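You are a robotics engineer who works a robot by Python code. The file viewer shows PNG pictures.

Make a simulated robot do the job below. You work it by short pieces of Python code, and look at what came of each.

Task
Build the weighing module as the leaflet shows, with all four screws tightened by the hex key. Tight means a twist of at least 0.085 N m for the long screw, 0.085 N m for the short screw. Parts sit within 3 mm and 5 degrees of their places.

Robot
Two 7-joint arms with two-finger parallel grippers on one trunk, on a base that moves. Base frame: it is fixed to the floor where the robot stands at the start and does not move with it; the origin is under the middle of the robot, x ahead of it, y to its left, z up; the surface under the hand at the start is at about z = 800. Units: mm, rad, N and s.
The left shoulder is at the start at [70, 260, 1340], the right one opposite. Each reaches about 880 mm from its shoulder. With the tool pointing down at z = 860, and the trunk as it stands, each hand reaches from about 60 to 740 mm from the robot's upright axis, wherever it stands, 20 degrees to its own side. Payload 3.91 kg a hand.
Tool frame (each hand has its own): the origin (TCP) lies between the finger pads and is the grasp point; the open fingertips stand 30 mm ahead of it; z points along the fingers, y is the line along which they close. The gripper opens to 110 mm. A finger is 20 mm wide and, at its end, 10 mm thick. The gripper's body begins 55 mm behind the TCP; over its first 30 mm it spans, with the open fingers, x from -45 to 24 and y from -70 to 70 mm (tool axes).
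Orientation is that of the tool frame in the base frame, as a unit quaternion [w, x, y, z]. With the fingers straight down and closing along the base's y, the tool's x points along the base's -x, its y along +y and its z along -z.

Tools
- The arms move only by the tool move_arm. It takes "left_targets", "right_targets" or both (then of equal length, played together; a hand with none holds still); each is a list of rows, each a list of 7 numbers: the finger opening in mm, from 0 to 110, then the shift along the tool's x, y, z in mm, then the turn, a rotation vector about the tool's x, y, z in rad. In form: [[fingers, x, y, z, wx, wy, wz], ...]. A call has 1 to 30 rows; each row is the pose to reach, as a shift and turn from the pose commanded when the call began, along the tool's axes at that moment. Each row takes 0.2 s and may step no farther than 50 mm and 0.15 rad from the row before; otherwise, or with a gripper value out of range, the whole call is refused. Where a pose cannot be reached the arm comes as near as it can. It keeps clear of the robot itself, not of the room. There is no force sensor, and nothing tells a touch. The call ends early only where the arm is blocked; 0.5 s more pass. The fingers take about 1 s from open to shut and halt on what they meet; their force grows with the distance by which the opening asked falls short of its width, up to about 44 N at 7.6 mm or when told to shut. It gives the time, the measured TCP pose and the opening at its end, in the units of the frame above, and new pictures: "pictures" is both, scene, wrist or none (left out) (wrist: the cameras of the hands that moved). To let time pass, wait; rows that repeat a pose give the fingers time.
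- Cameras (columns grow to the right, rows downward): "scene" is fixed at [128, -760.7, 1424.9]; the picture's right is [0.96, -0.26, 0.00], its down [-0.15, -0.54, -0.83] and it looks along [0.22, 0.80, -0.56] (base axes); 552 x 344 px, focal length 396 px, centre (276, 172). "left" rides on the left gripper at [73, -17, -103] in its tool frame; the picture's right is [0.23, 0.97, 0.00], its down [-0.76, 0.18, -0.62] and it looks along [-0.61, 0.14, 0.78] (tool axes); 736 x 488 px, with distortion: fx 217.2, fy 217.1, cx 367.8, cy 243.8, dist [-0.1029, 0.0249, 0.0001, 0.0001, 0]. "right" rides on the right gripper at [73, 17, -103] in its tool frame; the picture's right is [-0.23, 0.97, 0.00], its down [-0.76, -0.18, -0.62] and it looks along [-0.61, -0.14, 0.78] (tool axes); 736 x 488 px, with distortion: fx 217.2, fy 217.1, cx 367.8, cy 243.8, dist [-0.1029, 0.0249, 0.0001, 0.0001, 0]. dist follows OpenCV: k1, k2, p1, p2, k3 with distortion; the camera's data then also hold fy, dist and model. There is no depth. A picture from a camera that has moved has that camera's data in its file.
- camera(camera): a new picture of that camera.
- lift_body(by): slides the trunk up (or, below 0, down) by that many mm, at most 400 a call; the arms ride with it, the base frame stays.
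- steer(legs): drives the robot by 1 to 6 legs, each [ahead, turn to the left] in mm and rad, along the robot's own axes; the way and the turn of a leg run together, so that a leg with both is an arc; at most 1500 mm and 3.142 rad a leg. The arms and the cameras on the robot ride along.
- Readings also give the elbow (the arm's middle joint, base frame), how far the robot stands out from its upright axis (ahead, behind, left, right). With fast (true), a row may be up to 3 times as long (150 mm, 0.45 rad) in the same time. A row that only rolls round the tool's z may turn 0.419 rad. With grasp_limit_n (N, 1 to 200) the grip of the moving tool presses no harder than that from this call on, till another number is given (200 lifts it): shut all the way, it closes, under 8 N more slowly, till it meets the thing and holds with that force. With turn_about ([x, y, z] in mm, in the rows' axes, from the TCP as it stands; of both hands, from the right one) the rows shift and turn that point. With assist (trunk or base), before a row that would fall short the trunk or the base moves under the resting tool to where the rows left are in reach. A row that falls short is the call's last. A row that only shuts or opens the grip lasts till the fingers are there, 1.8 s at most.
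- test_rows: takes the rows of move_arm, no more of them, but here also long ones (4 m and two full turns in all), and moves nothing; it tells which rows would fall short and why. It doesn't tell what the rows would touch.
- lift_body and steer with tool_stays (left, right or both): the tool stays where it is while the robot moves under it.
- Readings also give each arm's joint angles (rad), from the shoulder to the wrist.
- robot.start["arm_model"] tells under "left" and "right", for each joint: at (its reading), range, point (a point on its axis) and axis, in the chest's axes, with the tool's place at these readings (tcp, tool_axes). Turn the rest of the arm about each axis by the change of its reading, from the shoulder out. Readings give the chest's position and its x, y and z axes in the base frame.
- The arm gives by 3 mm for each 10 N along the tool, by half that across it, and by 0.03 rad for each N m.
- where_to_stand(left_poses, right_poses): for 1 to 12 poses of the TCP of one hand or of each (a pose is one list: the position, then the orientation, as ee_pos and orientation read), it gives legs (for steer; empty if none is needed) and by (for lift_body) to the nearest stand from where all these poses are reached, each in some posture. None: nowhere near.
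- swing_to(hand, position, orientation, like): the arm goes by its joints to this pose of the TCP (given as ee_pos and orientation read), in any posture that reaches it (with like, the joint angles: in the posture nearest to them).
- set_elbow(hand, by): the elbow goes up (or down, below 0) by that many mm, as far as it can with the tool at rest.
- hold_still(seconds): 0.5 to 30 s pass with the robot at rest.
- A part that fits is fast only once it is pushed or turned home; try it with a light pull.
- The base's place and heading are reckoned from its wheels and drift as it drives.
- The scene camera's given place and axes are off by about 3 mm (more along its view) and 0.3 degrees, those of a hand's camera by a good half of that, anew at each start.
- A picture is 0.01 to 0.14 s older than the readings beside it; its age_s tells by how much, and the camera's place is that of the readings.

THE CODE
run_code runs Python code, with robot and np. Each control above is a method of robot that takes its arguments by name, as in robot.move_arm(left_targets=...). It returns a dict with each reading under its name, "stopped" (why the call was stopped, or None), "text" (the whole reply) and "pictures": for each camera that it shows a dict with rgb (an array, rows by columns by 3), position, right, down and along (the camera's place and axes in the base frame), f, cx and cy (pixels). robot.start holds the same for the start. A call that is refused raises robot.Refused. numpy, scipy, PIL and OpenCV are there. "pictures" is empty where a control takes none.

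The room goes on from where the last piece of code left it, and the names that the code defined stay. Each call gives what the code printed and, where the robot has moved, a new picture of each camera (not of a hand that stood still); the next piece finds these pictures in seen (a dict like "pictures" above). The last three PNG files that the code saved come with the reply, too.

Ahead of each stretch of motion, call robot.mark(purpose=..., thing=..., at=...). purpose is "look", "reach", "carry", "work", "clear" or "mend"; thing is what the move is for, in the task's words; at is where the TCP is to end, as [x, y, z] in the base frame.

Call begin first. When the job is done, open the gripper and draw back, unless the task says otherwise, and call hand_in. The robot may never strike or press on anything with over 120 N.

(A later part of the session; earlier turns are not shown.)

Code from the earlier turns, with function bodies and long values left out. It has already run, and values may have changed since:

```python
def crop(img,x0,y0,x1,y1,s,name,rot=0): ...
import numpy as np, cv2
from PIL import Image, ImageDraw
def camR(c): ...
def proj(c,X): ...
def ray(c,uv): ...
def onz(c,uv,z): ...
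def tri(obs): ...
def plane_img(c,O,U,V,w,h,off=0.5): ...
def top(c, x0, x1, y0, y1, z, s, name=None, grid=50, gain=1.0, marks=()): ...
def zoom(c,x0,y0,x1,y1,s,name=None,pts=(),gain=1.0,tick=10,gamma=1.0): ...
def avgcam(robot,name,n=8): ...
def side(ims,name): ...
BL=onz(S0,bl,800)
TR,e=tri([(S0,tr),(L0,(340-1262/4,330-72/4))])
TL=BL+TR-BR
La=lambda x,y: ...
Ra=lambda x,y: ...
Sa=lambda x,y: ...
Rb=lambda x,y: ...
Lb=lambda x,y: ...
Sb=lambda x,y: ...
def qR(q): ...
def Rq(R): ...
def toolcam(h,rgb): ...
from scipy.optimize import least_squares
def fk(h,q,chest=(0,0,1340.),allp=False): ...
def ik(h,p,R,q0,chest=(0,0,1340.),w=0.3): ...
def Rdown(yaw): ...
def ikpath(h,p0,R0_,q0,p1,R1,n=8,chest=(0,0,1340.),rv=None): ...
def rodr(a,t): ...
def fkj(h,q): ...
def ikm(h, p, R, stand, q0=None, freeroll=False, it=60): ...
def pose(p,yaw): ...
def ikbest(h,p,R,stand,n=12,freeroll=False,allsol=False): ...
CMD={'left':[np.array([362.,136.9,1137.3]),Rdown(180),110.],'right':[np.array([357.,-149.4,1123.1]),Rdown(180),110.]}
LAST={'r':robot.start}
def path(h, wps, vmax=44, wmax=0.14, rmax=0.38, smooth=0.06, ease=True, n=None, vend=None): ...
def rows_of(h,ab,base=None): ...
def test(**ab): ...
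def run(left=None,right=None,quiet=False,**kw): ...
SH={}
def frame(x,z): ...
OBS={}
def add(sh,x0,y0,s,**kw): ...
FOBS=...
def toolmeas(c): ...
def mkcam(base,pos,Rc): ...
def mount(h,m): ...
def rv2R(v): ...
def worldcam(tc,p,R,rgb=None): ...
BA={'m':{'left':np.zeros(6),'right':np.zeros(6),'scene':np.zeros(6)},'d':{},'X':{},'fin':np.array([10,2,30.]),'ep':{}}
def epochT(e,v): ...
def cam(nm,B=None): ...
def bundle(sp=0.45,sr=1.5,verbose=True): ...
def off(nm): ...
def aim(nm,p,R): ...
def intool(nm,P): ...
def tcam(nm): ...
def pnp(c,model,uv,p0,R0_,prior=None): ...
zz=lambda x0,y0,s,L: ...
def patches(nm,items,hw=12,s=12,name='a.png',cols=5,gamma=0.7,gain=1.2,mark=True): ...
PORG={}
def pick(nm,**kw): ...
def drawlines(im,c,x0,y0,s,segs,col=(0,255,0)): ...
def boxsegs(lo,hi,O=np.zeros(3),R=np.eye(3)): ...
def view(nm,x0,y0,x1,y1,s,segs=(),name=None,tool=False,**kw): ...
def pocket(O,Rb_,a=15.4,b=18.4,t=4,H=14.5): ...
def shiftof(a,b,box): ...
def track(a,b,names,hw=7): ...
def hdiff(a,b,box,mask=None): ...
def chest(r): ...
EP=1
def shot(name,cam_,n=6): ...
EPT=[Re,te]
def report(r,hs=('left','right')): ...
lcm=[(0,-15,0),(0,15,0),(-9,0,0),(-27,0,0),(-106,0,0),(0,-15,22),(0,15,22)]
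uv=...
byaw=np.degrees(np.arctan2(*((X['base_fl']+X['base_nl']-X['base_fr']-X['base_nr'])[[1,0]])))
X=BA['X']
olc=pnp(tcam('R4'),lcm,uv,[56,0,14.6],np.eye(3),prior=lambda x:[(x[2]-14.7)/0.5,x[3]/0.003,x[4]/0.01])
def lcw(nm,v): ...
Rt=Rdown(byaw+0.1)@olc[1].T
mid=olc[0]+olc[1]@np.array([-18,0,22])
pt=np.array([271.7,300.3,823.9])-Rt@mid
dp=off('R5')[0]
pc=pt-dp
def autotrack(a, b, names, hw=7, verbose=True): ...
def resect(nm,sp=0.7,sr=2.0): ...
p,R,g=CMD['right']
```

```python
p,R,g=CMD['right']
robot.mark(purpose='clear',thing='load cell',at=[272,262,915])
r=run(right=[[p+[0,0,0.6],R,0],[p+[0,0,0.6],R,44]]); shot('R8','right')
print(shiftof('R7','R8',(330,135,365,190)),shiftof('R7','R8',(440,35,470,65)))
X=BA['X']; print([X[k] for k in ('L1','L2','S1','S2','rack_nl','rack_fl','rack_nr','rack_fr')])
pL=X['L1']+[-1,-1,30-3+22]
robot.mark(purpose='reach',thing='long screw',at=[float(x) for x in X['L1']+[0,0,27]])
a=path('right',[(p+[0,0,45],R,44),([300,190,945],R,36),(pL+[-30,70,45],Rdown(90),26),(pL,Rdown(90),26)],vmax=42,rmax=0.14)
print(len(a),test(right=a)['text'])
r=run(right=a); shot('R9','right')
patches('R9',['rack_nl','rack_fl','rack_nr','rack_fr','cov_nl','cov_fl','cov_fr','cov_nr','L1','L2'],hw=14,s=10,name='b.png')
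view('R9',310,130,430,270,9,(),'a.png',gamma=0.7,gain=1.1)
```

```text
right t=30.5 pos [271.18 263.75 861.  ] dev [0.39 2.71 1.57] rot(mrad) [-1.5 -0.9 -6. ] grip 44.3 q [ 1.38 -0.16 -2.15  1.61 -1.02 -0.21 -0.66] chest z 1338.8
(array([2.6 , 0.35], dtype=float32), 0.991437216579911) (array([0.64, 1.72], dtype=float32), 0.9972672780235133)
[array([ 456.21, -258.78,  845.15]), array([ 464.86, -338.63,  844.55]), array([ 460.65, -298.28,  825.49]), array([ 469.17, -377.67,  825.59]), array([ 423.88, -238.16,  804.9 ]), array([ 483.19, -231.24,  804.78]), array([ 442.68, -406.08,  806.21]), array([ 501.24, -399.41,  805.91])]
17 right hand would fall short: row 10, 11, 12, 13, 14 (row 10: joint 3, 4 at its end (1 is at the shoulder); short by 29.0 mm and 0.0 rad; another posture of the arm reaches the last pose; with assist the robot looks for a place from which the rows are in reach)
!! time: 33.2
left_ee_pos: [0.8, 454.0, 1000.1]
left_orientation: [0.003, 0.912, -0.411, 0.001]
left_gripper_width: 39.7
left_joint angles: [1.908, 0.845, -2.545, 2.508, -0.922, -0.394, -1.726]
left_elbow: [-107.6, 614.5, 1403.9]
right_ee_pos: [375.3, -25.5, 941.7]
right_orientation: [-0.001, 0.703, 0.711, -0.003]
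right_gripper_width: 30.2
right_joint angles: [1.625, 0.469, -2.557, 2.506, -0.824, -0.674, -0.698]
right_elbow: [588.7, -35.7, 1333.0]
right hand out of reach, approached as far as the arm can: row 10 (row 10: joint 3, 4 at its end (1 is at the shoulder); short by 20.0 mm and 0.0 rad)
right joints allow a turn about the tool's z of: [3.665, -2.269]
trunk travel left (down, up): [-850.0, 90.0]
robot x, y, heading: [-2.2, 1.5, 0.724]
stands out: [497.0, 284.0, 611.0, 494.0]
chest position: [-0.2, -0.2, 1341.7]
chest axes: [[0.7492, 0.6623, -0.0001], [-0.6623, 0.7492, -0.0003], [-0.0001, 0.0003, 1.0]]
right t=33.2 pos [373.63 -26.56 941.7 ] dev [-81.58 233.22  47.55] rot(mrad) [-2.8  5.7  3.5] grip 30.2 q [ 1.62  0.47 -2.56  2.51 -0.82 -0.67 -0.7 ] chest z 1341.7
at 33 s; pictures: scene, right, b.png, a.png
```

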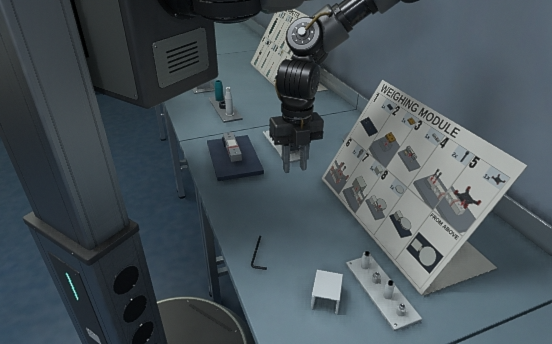

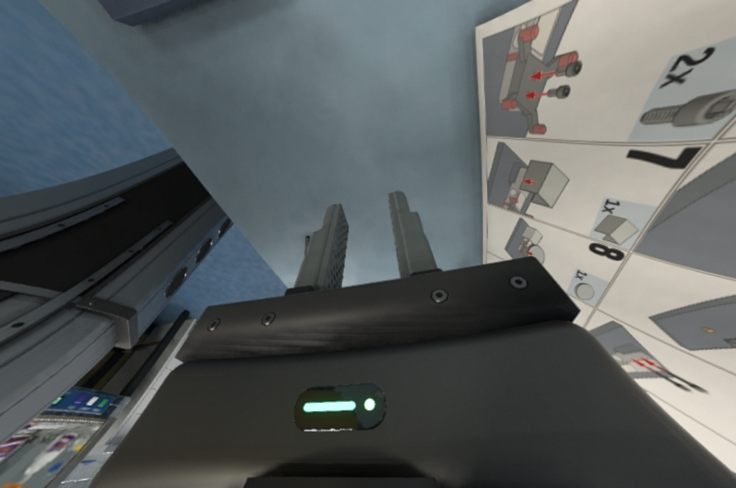

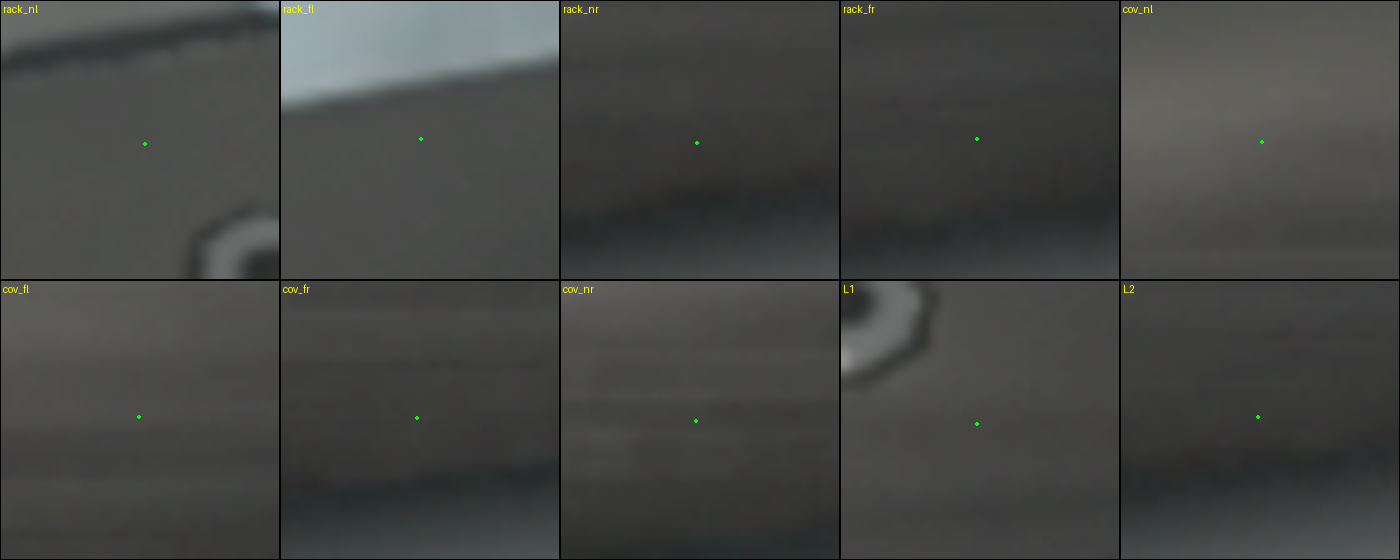

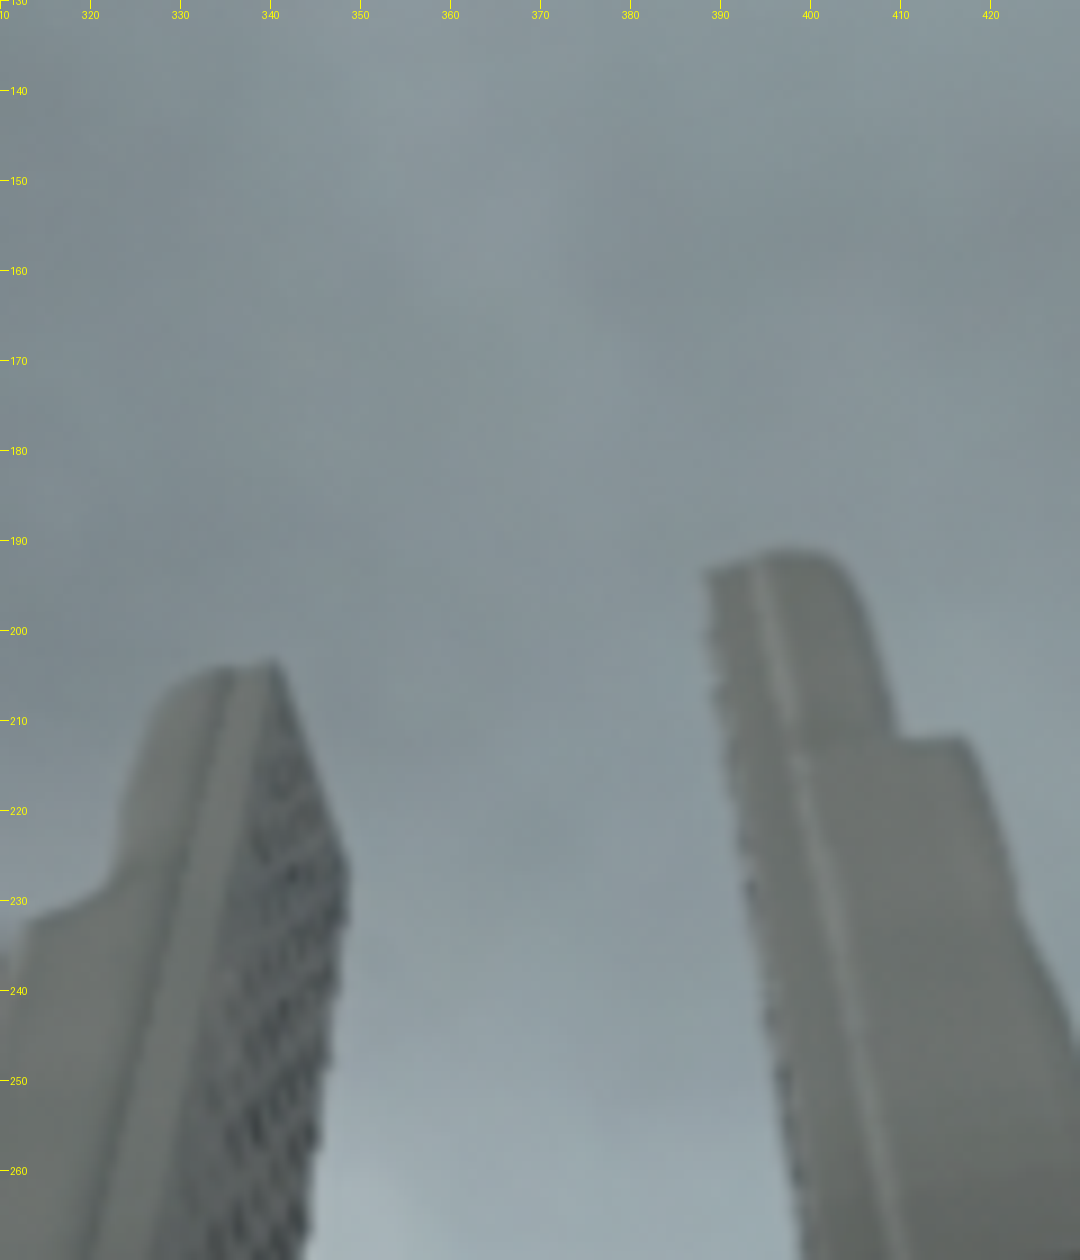

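```python
print(robot.test_rows(right_targets=[[30,0,0,0,0,0,0]])['text'])
print('row 9,10',a[8][0],a[9][0])
r=LAST['r']; c=cam('R9')
Image.fromarray(plane_img(c,TL+(BL-TL)*0.42+[0,0,0],(TR-TL)/2300,(BL-TL)/1580,1500,930)).save('a.png')
Image.fromarray(plane_img(c,TL+(TR-TL)*0.3,(TR-TL)/1800,(BL-TL)/1240,1260,760)).save('b.png')
FOBS.update({('R9',1,1):(310+703/9,130+569/9),('R9',1,-1):(310+277/9,130+657/9),('R9',-1,-1):(310+351/9,130+860/9)})
```

```text
every row is in reach
row 9,10 [365.59  -8.96 941.94] [378.16 -47.06 941.35]
at 33 s; pictures: scene, a.png, b.png
```

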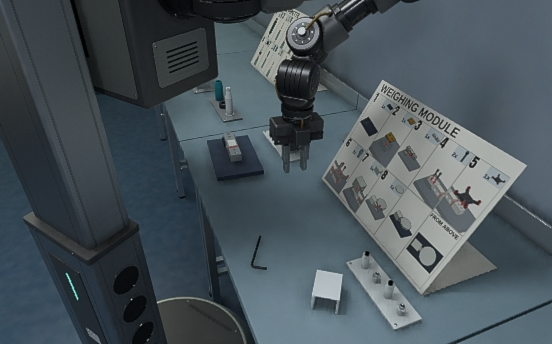

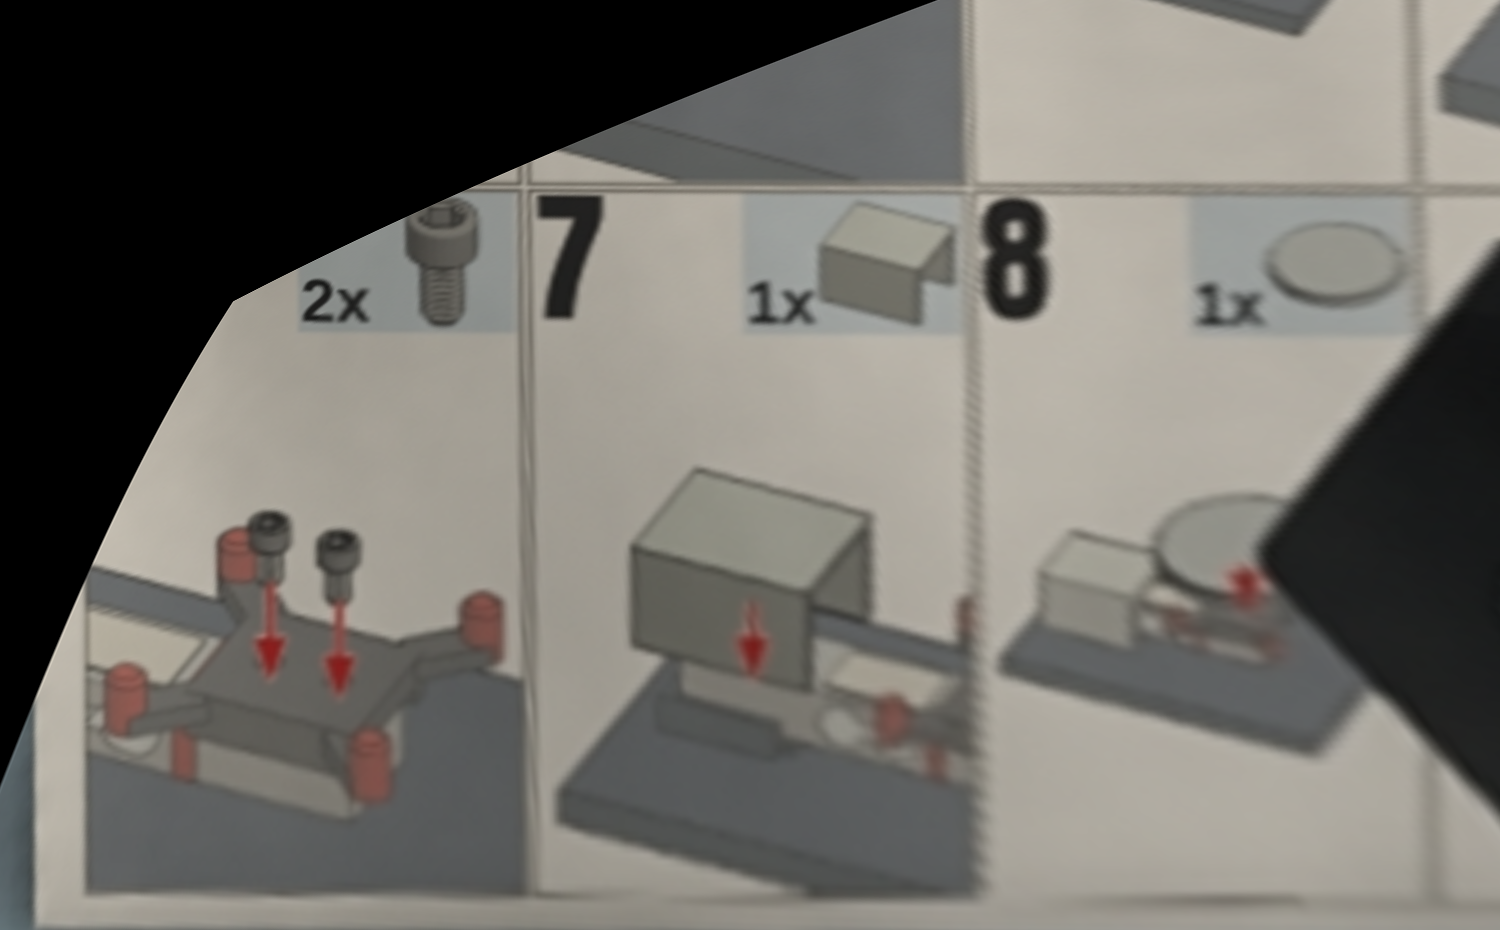

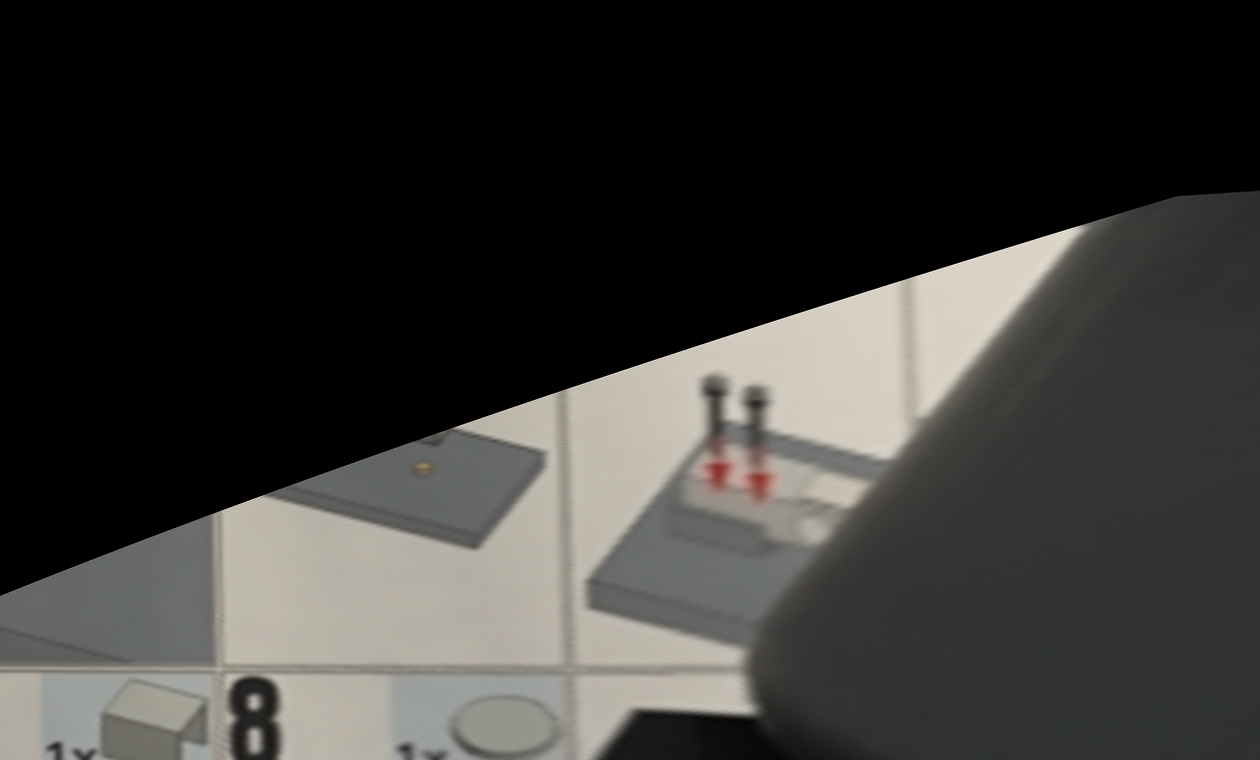

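```python
def sync(h,r=None,keepR=False):
    r=r or LAST['r']; CMD[h][0]=EPT[0]@np.array(r[h+'_ee_pos'])+EPT[1]
    if not keepR: CMD[h][1]=EPT[0]@qR(r[h+'_orientation'])
sync('right',keepR=False); CMD['right'][2]=30
def go(left=None,right=None,**kw):
    ab={h:list(a) for h,a in (('left',left),('right',right)) if a is not None}
    n=max(len(a) for a in ab.values())
    for h in ab: ab[h]+= [ab[h][-1]]*(n-len(ab[h]))
    t=test(**ab)['text']
    if 'every row is in reach' not in t: raise RuntimeError(t)
    return run(**ab,**kw)
a=path('right',[([425,-90,915],Rdown(90),28),(pL+[-8,45,18],Rdown(90),26),(pL,Rdown(90),26)],vmax=40,rmax=0.14)
r=go(right=a); shot('R10','right')
patches('R10',['rack_nl','rack_fl','rack_nr','rack_fr','cov_nl','cov_fl','cov_fr','cov_nr','L1','L2'],hw=14,s=10,name='b.png')
view('R10',310,130,430,270,9,(),'a.png',gamma=0.7,gain=1.1)
```

```text
right t=36.2 pos [ 453.72 -258.89  892.1 ] dev [-1.49  0.89 -2.05] rot(mrad) [-2.8  0.  -2.1] grip 26.3 q [ 1.21  1.63 -2.19  2.23 -0.7  -0.52 -2.07] chest z 1337.6
at 36 s; pictures: scene, right, b.png, a.png
```

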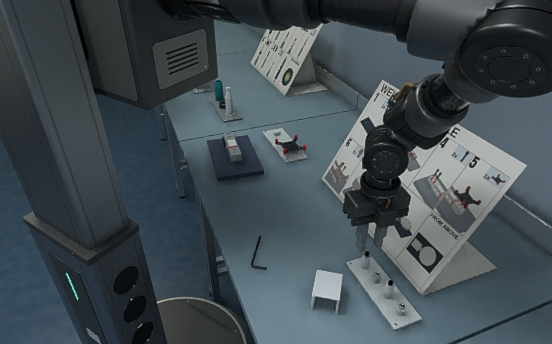

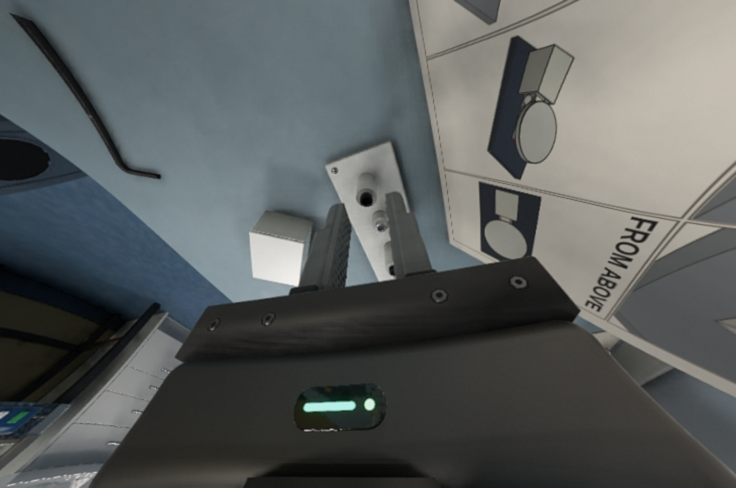

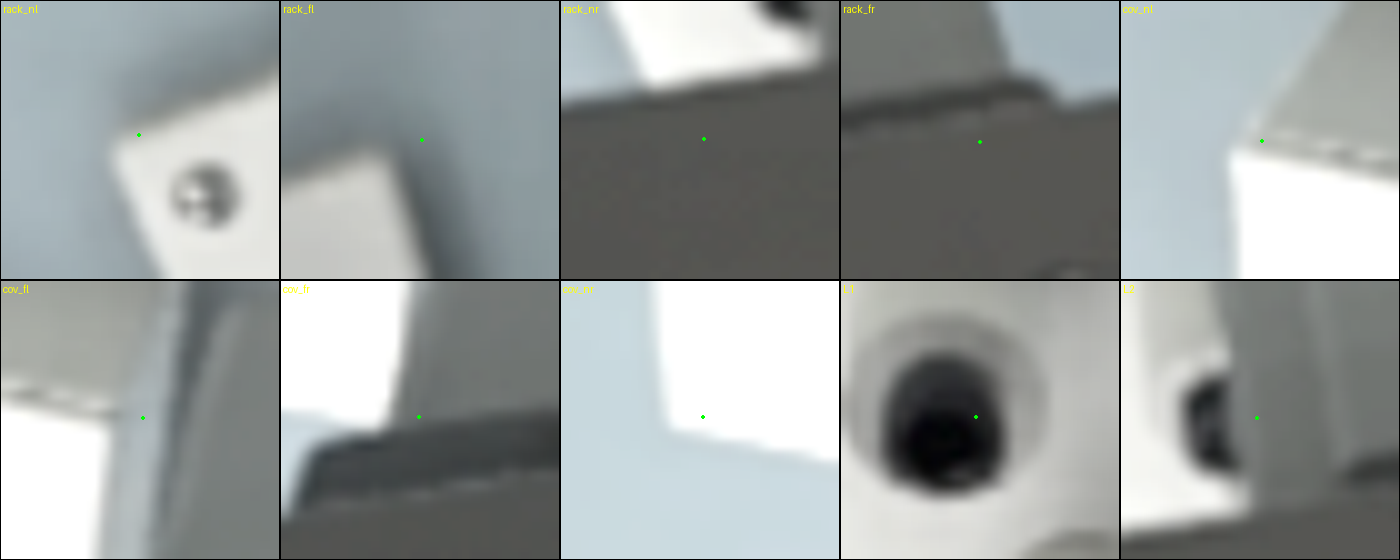

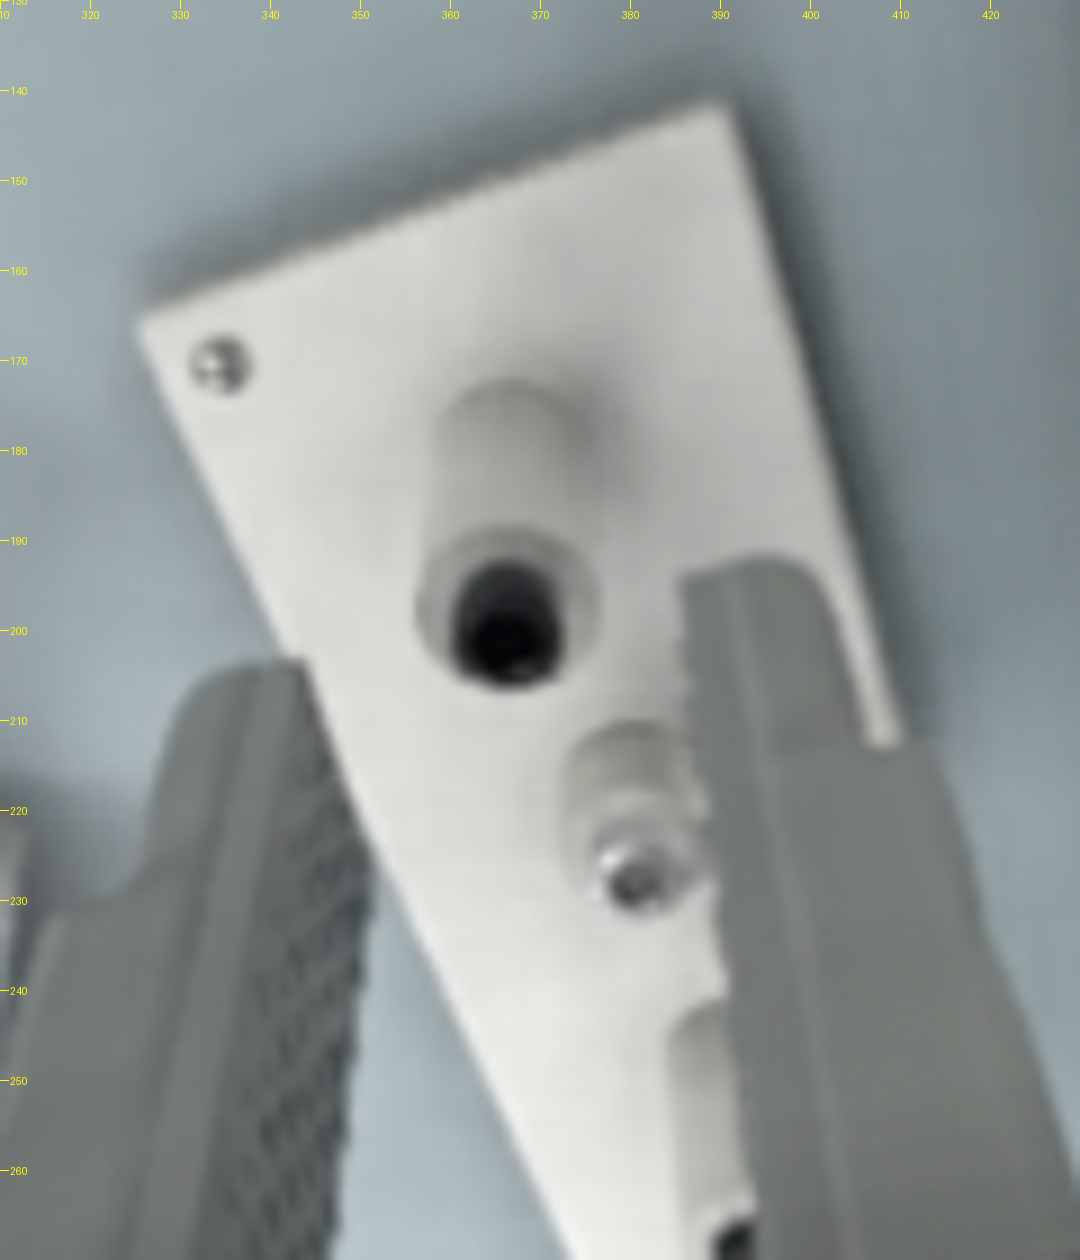

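```python
pick('R10',rack_nl=(109,147),rack_fl=(390,149),cov_nl=(1231,148),cov_fl=(113,424),cov_nr=(668,428),L1=(944,425))
OBS[('R10','key_long')]=(17.5,15.5); OBS[('R10','key_short')]=(160,177)
OBS.pop(('R10','key_long')); OBS.pop(('R10','key_short'))
OBS[('R3','L1')]=(PORG['R3'][0]['L1'][0]+71.0,PORG['R3'][0]['L1'][1]+40.4); OBS[('R3','L2')]=(PORG['R3'][0]['L2'][0]+99.8,PORG['R3'][0]['L2'][1]+40.3)
FOBS.update({('R10',1,1):(310+677/9,130+575/9),('R10',1,-1):(310+306/9,130+657/9)})
OBS.pop(('R0','S1')); OBS[('R10','S1')]=(310+640/9,130+868/9)
for k in [k for k in OBS if k[0] in ('R6',)]: OBS.pop(k)
def rebundle(**kw):
    global EPT
    s=bundle(sp=0.6,**kw); Re,te=epochT(EP,BA['ep'][EP]); Rd=Re@EPT[0].T; td=te-Rd@EPT[1]
    for h in CMD: CMD[h]=[Rd@CMD[h][0]+td,Rd@CMD[h][1],CMD[h][2]]
    for c_ in SH.values():
        if c_.get('ep',0)==EP and 'cmd' in c_: c_['cmd']=[Rd@c_['cmd'][0]+td,Rd@c_['cmd'][1],c_['cmd'][2]]
    EPT=[Re,te]; return BA['X']
X=rebundle()
print([X[k] for k in ('L1','L2','S1','S2','rack_nl','rack_fl','rack_nr','rack_fr')]); print(BA['d']['R10'],off('R10'))
def cyl(cn,r,z0,z1,ax=np.array([0,0,1.]),n=20):
    ax=np.array(ax,float); e1=np.cross(ax,[1,0.2,0.1]); e1/=np.linalg.norm(e1); e2=np.cross(ax,e1); S=[]
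    for z in (z0,z1):
        Pp=[np.array(cn,float)+ax*z+r*(np.cos(t)*e1+np.sin(t)*e2) for t in np.linspace(0,2*np.pi,n+1)]; S+=list(zip(Pp[:-1],Pp[1:]))
    return S
sg=cyl(X['L1'],5,-3,3)+cyl(X['L1'],8,-3,805.3-X['L1'][2])
side([view('R10',350,165,385,215,18,sg,gamma=0.7),view('R3',590,225,630,275,18,sg,gamma=0.7)],'a.png')
top(cam('R10'),215,300,-225,-95,802.5,8,'b.png',grid=10,gain=1.3)
```

```text
L0 rms 0.23 []
L1 rms 0.26 []
L10 rms 0.13 []
L11 rms 0.25 []
L2 rms 0.26 [('pk_frb', [-0.8, 0.6])]
L4 rms 0.23 []
L5 rms 0.15 []
R0 rms 0.19 []
R1 rms 0.06 []
R10 rms 0.08 []
R3 rms 0.21 []
R4 rms 0.11 []
R5 rms 0.09 []
R7 rms 0.07 []
S0 rms 0.21 []
fingers [[-0.1, -0.1], [-0.5, -1.0], [-0.1, 0.0], [0.0, 0.1], [-0.2, 0.0], [0.1, 0.4], [0.3, 0.4], [0.3, 0.0], [-0.1, -1.0], [-0.2, -1.5], [-0.3, -0.2], [0.0, 0.0], [0.0, 0.1], [0.5, -0.1], [0.0, 0.4], [-0.5, 0.3], [1.1, 0.7], [0.1, 0.1], [0.0, 0.3], [-0.2, 0.9], [0.0, 0.0], [-0.4, -0.3]]
{'left': array([-1.94, -1.67,  1.39,  1.53, -0.93,  0.72]), 'right': array([-0.58,  0.53,  3.05,  1.75,  3.69,  0.75]), 'scene': array([ 2.37,  2.58, -1.36, -0.11,  1.21,  0.1 ])} [ 9.55  0.92 29.88] {1: array([-0.59,  0.82, -4.18])}
[array([ 455.8 , -258.74,  844.6 ]), array([ 464.42, -338.34,  844.49]), array([ 460.45, -297.94,  825.9 ]), array([ 468.64, -377.29,  825.86]), array([ 423.44, -238.08,  805.43]), array([ 482.61, -230.84,  805.68]), array([ 442.12, -405.63,  806.61]), array([ 500.67, -399.1 ,  806.47])]
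[ 0.5  -0.04 -0.33  0.06 -0.49  0.39] (array([-0.2 ,  0.96, -1.58]), array([-0.,  0., -0.]))
at 36 s; pictures: a.png, b.png
```

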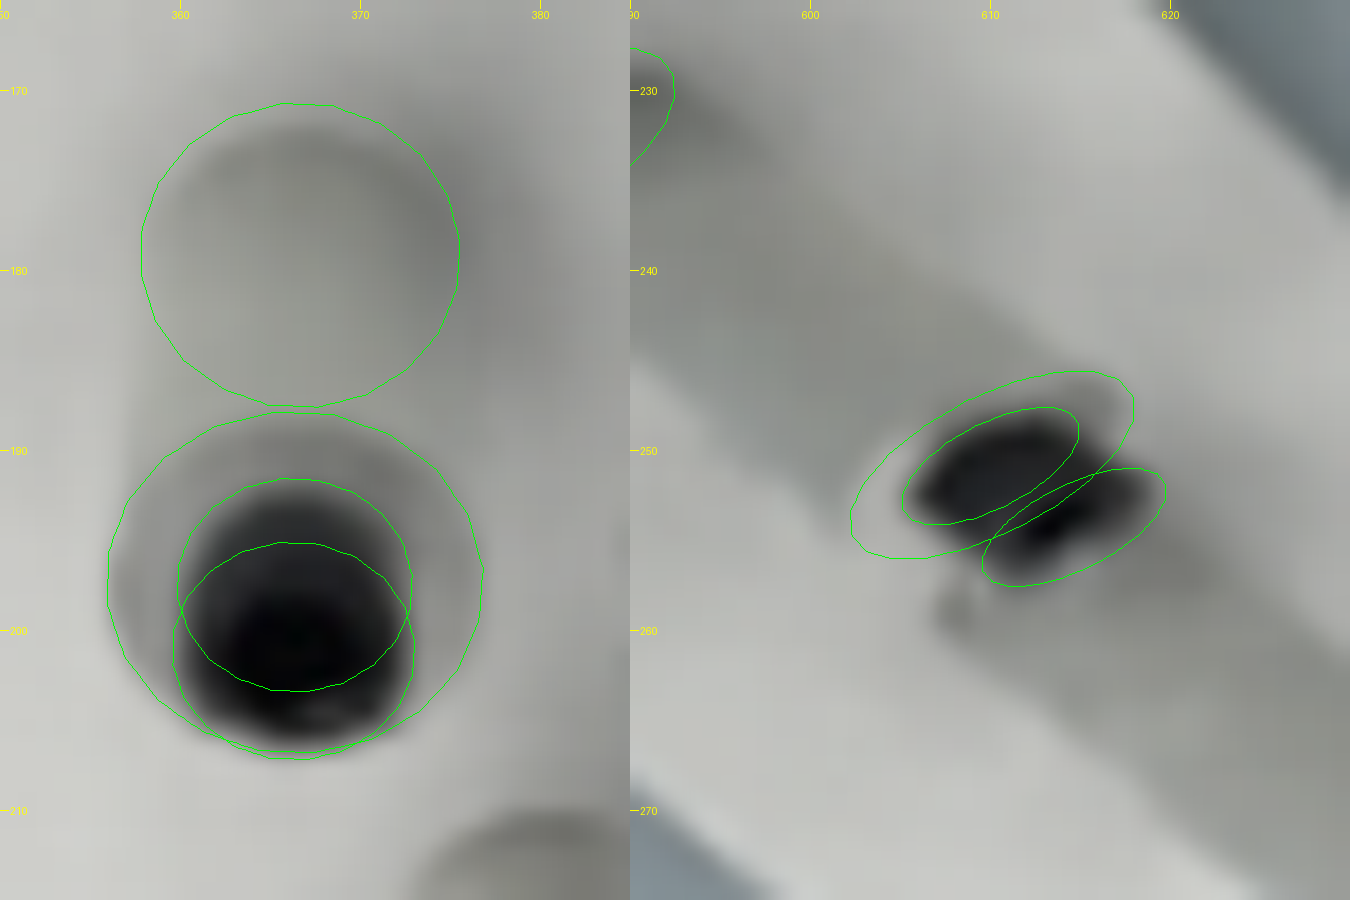

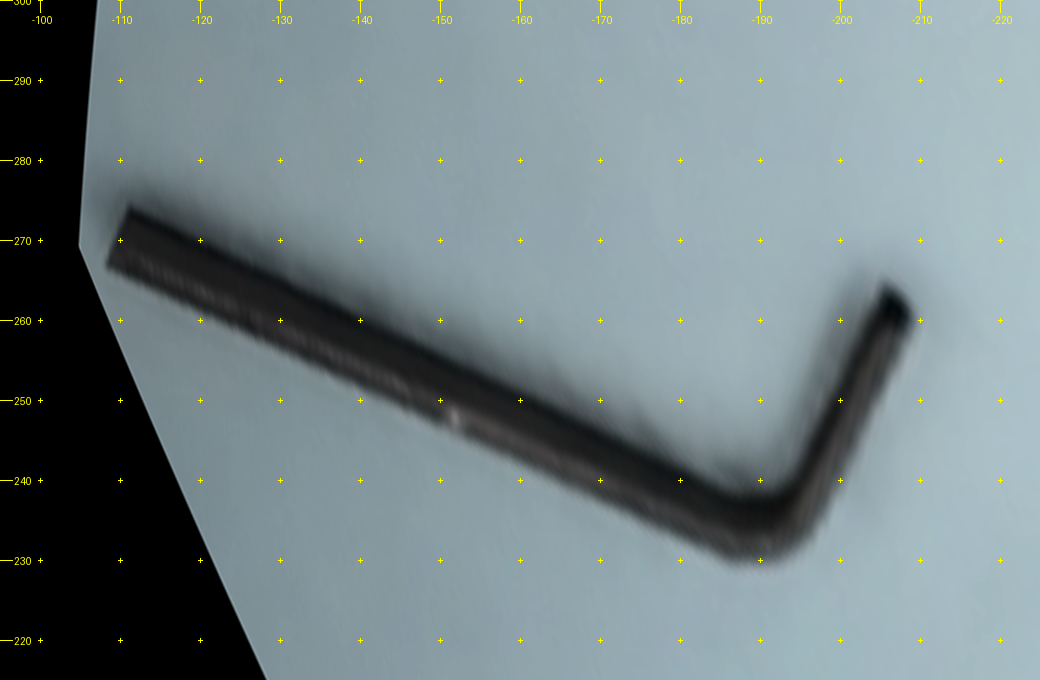

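```python
pg,Rg=aim('R10',[X['L1'][0],X['L1'][1],842.4+29.9],Rdown(90))
a=path('right',[(pg,Rg,20)],vmax=8)
r=go(right=a); shot('R11','right')
autotrack('R10','R11',['rack_nl','rack_fl','cov_nl','cov_fl','cov_nr','L1']); resect('R11')
print(intool('R11',X['L1']))
view('R11',335,165,405,245,12,sg,'a.png',gamma=0.7)
```

```text
right t=38.0 pos [ 454.13 -259.08  871.7 ] dev [-1.87  0.62 -2.18] rot(mrad) [3.  0.1 0.2] grip 19.6 q [ 1.16  1.58 -2.23  2.18 -0.58 -0.52 -2.12] chest z 1337.6
rack_nl [-1.2  0.7] 0.994; rack_fl [-1.3  0.8] 0.996; cov_nl [-1.1  0.3] 0.993; cov_fl [-1.1  0.2] 0.995; cov_nr [-1.2  0. ] 0.999; L1 [-1.9 -0.1] 0.943; 
R11 n 6 rms 0.23 d [ 1.1   0.15  0.15  0.81 -0.44  1.03] off [-0.44  0.4  -1.14] [ 3.9 -1.1  0.8]
[ 0.37  0.2  28.14]
at 38 s; pictures: scene, right, a.png
```

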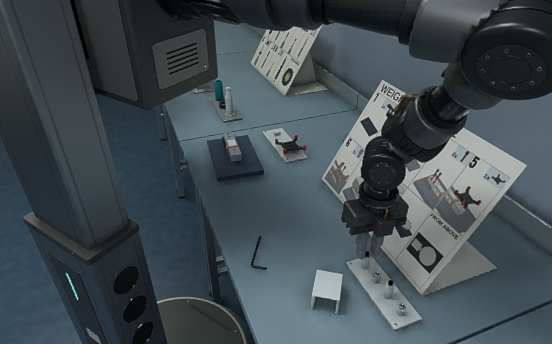

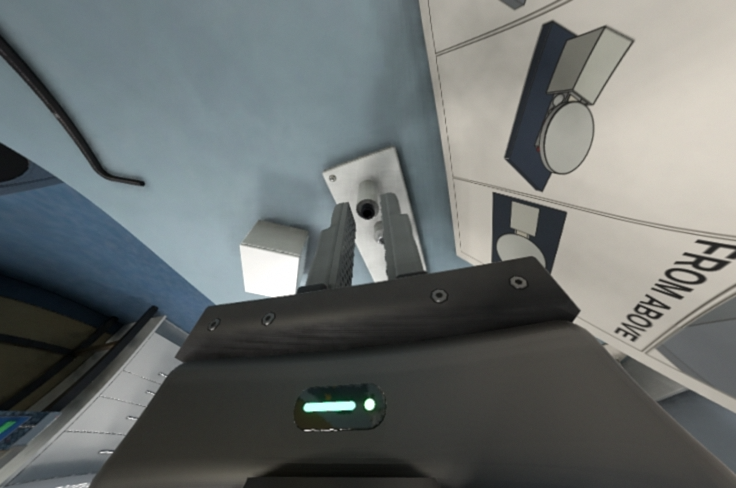

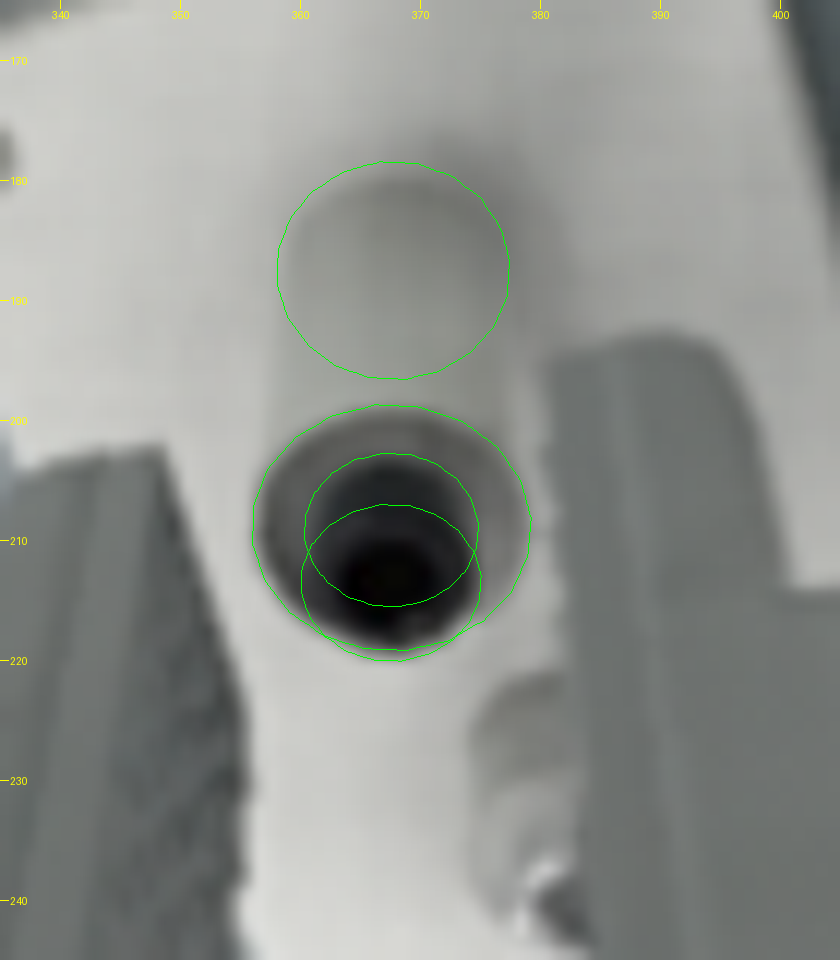

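```python
p,R,g=CMD['right']
r=run(right=[[p,R,0]],grasp_limit_n=25); shot('R12','right')
assert 7<r['right_gripper_width']<11
H4=np.array([271.62,309.7,846.2]); H3=np.array([271.65,291.7,846.2])
robot.mark(purpose='carry',thing='long screw',at=[271.6,309.7,884])
def lin(h,p1,n,R=None,g=None,ease=True):
    return path(h,[(p1,R,g)],n=n,ease=ease,rmax=0.145)
a0=[[p+[0,0,z],R,0] for z in (4,14,28,42)]
sv=CMD['right']; CMD['right']=a0[-1]
a1=path('right',[([456,-225,928],R,0),([450,-60,926],R,0),([400,130,928],R,0),([290,290,932],R,0),(H4+[-1,-1,66+14],R,0)],vmax=42,rmax=0.14); CMD['right']=sv
r=go(right=a0+a1); shot('R13','right')
autotrack('R7','R13',['base_fl','base_nl','pad_nr','pad_fr','spi_h1','spi_h2']); autotrack('R4','R13',['base_fl','base_nl','pad_nr','pad_fr','spi_h1','spi_h2','pad_fl','pad_nl','plate_nr']); resect('R13')
side([view('R12',335,160,405,245,10,(),gamma=0.7),view('R13',335,160,405,245,10,cyl(H4,3.3,0,0)+cyl(H3,3.3,0,0),gamma=0.7)],'a.png')
```

```text
right t=39.0 pos [ 454.63 -258.88  871.4 ] dev [-1.37  0.82 -2.48] rot(mrad) [3.  0.1 0.2] grip 8.9 q [ 1.16  1.58 -2.23  2.18 -0.58 -0.52 -2.12] chest z 1337.6
right t=44.3 pos [270.9  307.89 924.6 ] dev [ 0.28 -0.81 -1.6 ] rot(mrad) [-2.7  0.1 -1.2] grip 8.9 q [ 1.41 -0.17 -1.93  1.55 -1.24 -0.15 -0.7 ] chest z 1339.3
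base_fl [-3.  -3.1] 0.951; base_nl [-0.9 -2.9] 0.888; pad_nr [1.5 0.4] 0.911; pad_fr [ 1.3 -0.4] 0.95; spi_h1 [ 1.  -0.2] 0.916; spi_h2 [0.9 0. ] 0.975; 
base_fl [-16.7   8.6] 0.736; base_nl [-0.9 -2.9] 0.906; pad_nr [ 1.  -0.5] 0.906; pad_fr [ 2.5 -1.2] 0.863; spi_h1 [ 0.7 -0.1] 0.939; spi_h2 [ 0.7 -0. ] 0.981; pad_fl [ 2. -2.] 0.742; pad_nl [10.2 -7.8] 0.748; plate_nr [0.1 0.6] 0.859; 
R13 n 6 rms 1.12 d [ 0.24 -1.66 -0.72  0.39  2.39  0.85] off [ 1.56 -2.18 -2.24] [-1.7  2.9 -1.4]
at 44 s; pictures: scene, right, a.png
```

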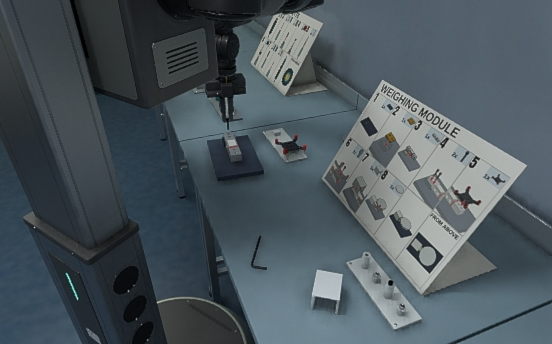

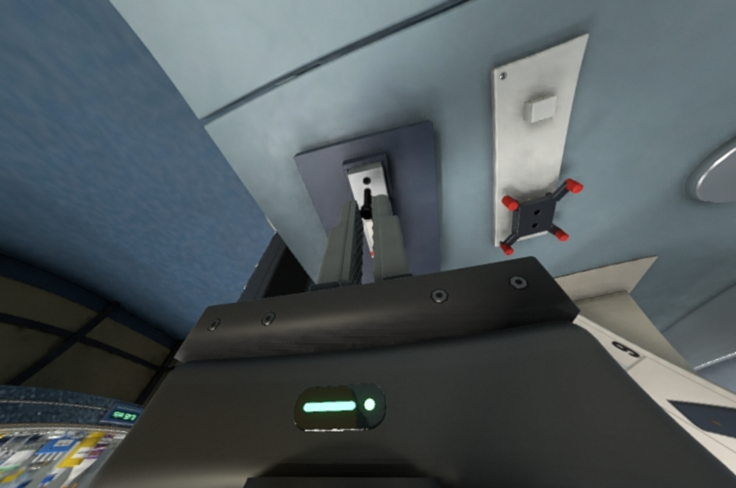

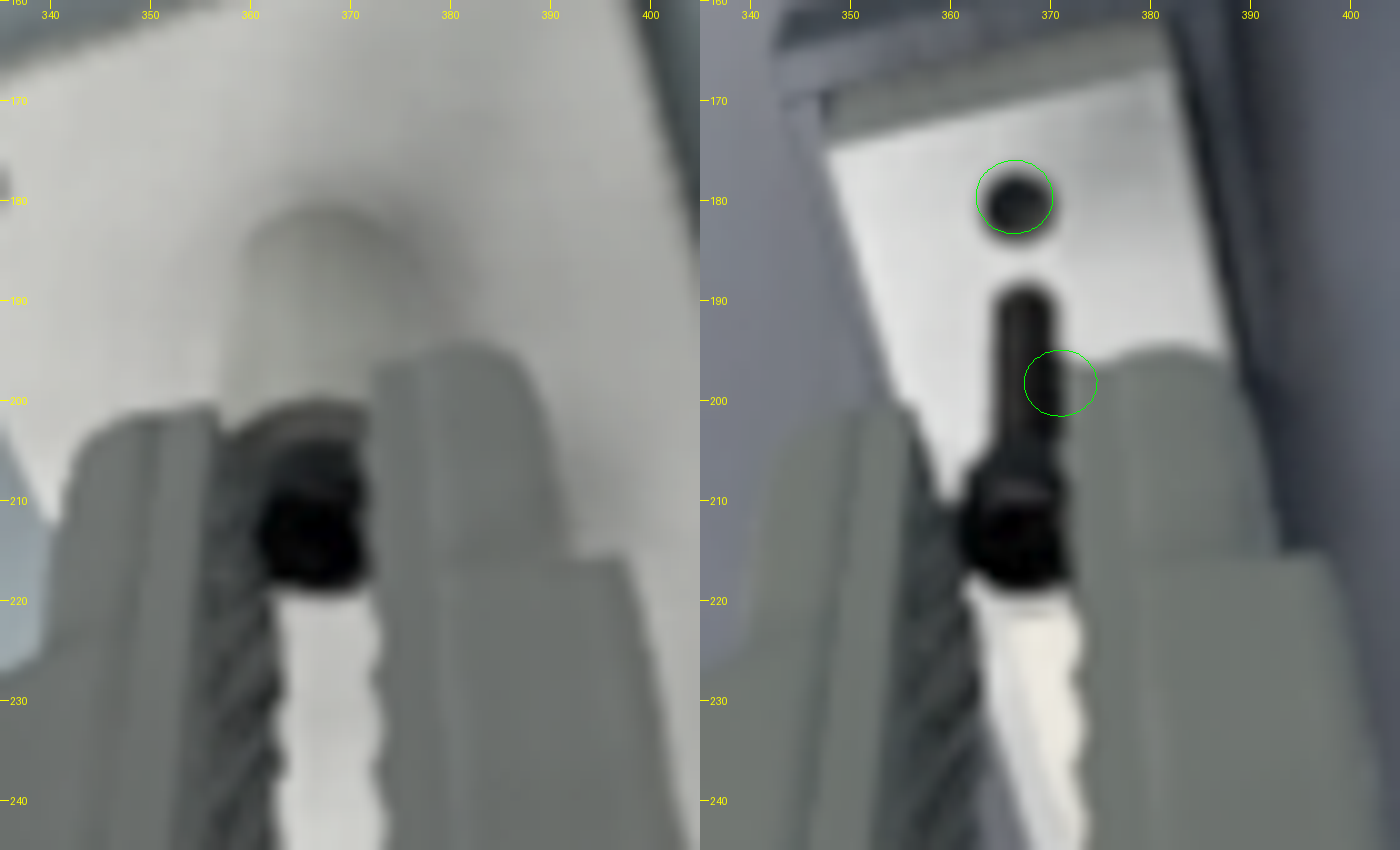

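```python
for k in [k for k in OBS if k[0]=='R13']: OBS.pop(k)
BA['d'].pop('R13')
patches('R13',['base_fl','base_nl','plate_fl','plate_nl','plate_nr','pad_nr','pad_fr','pad_fl','spi_h1','spi_h2'],hw=14,s=10,name='b.png')
ims=[]
for Ls in (30,35):
    sgT=cyl([0.37,0.0,0],5,25.1,31.1)+cyl([0.37,0.0,0],3,31.1,31.1+Ls)
    ims.append(view('R13',350,172,385,225,18,sgT,tool=True,gamma=0.7))
side(ims,'a.png')
s_=shot('S13','scene'); zoom(s_,205,100,255,165,16,'c.png',gain=1.6,gamma=0.7)
```

```text
at 44 s; pictures: b.png, a.png, c.png
```

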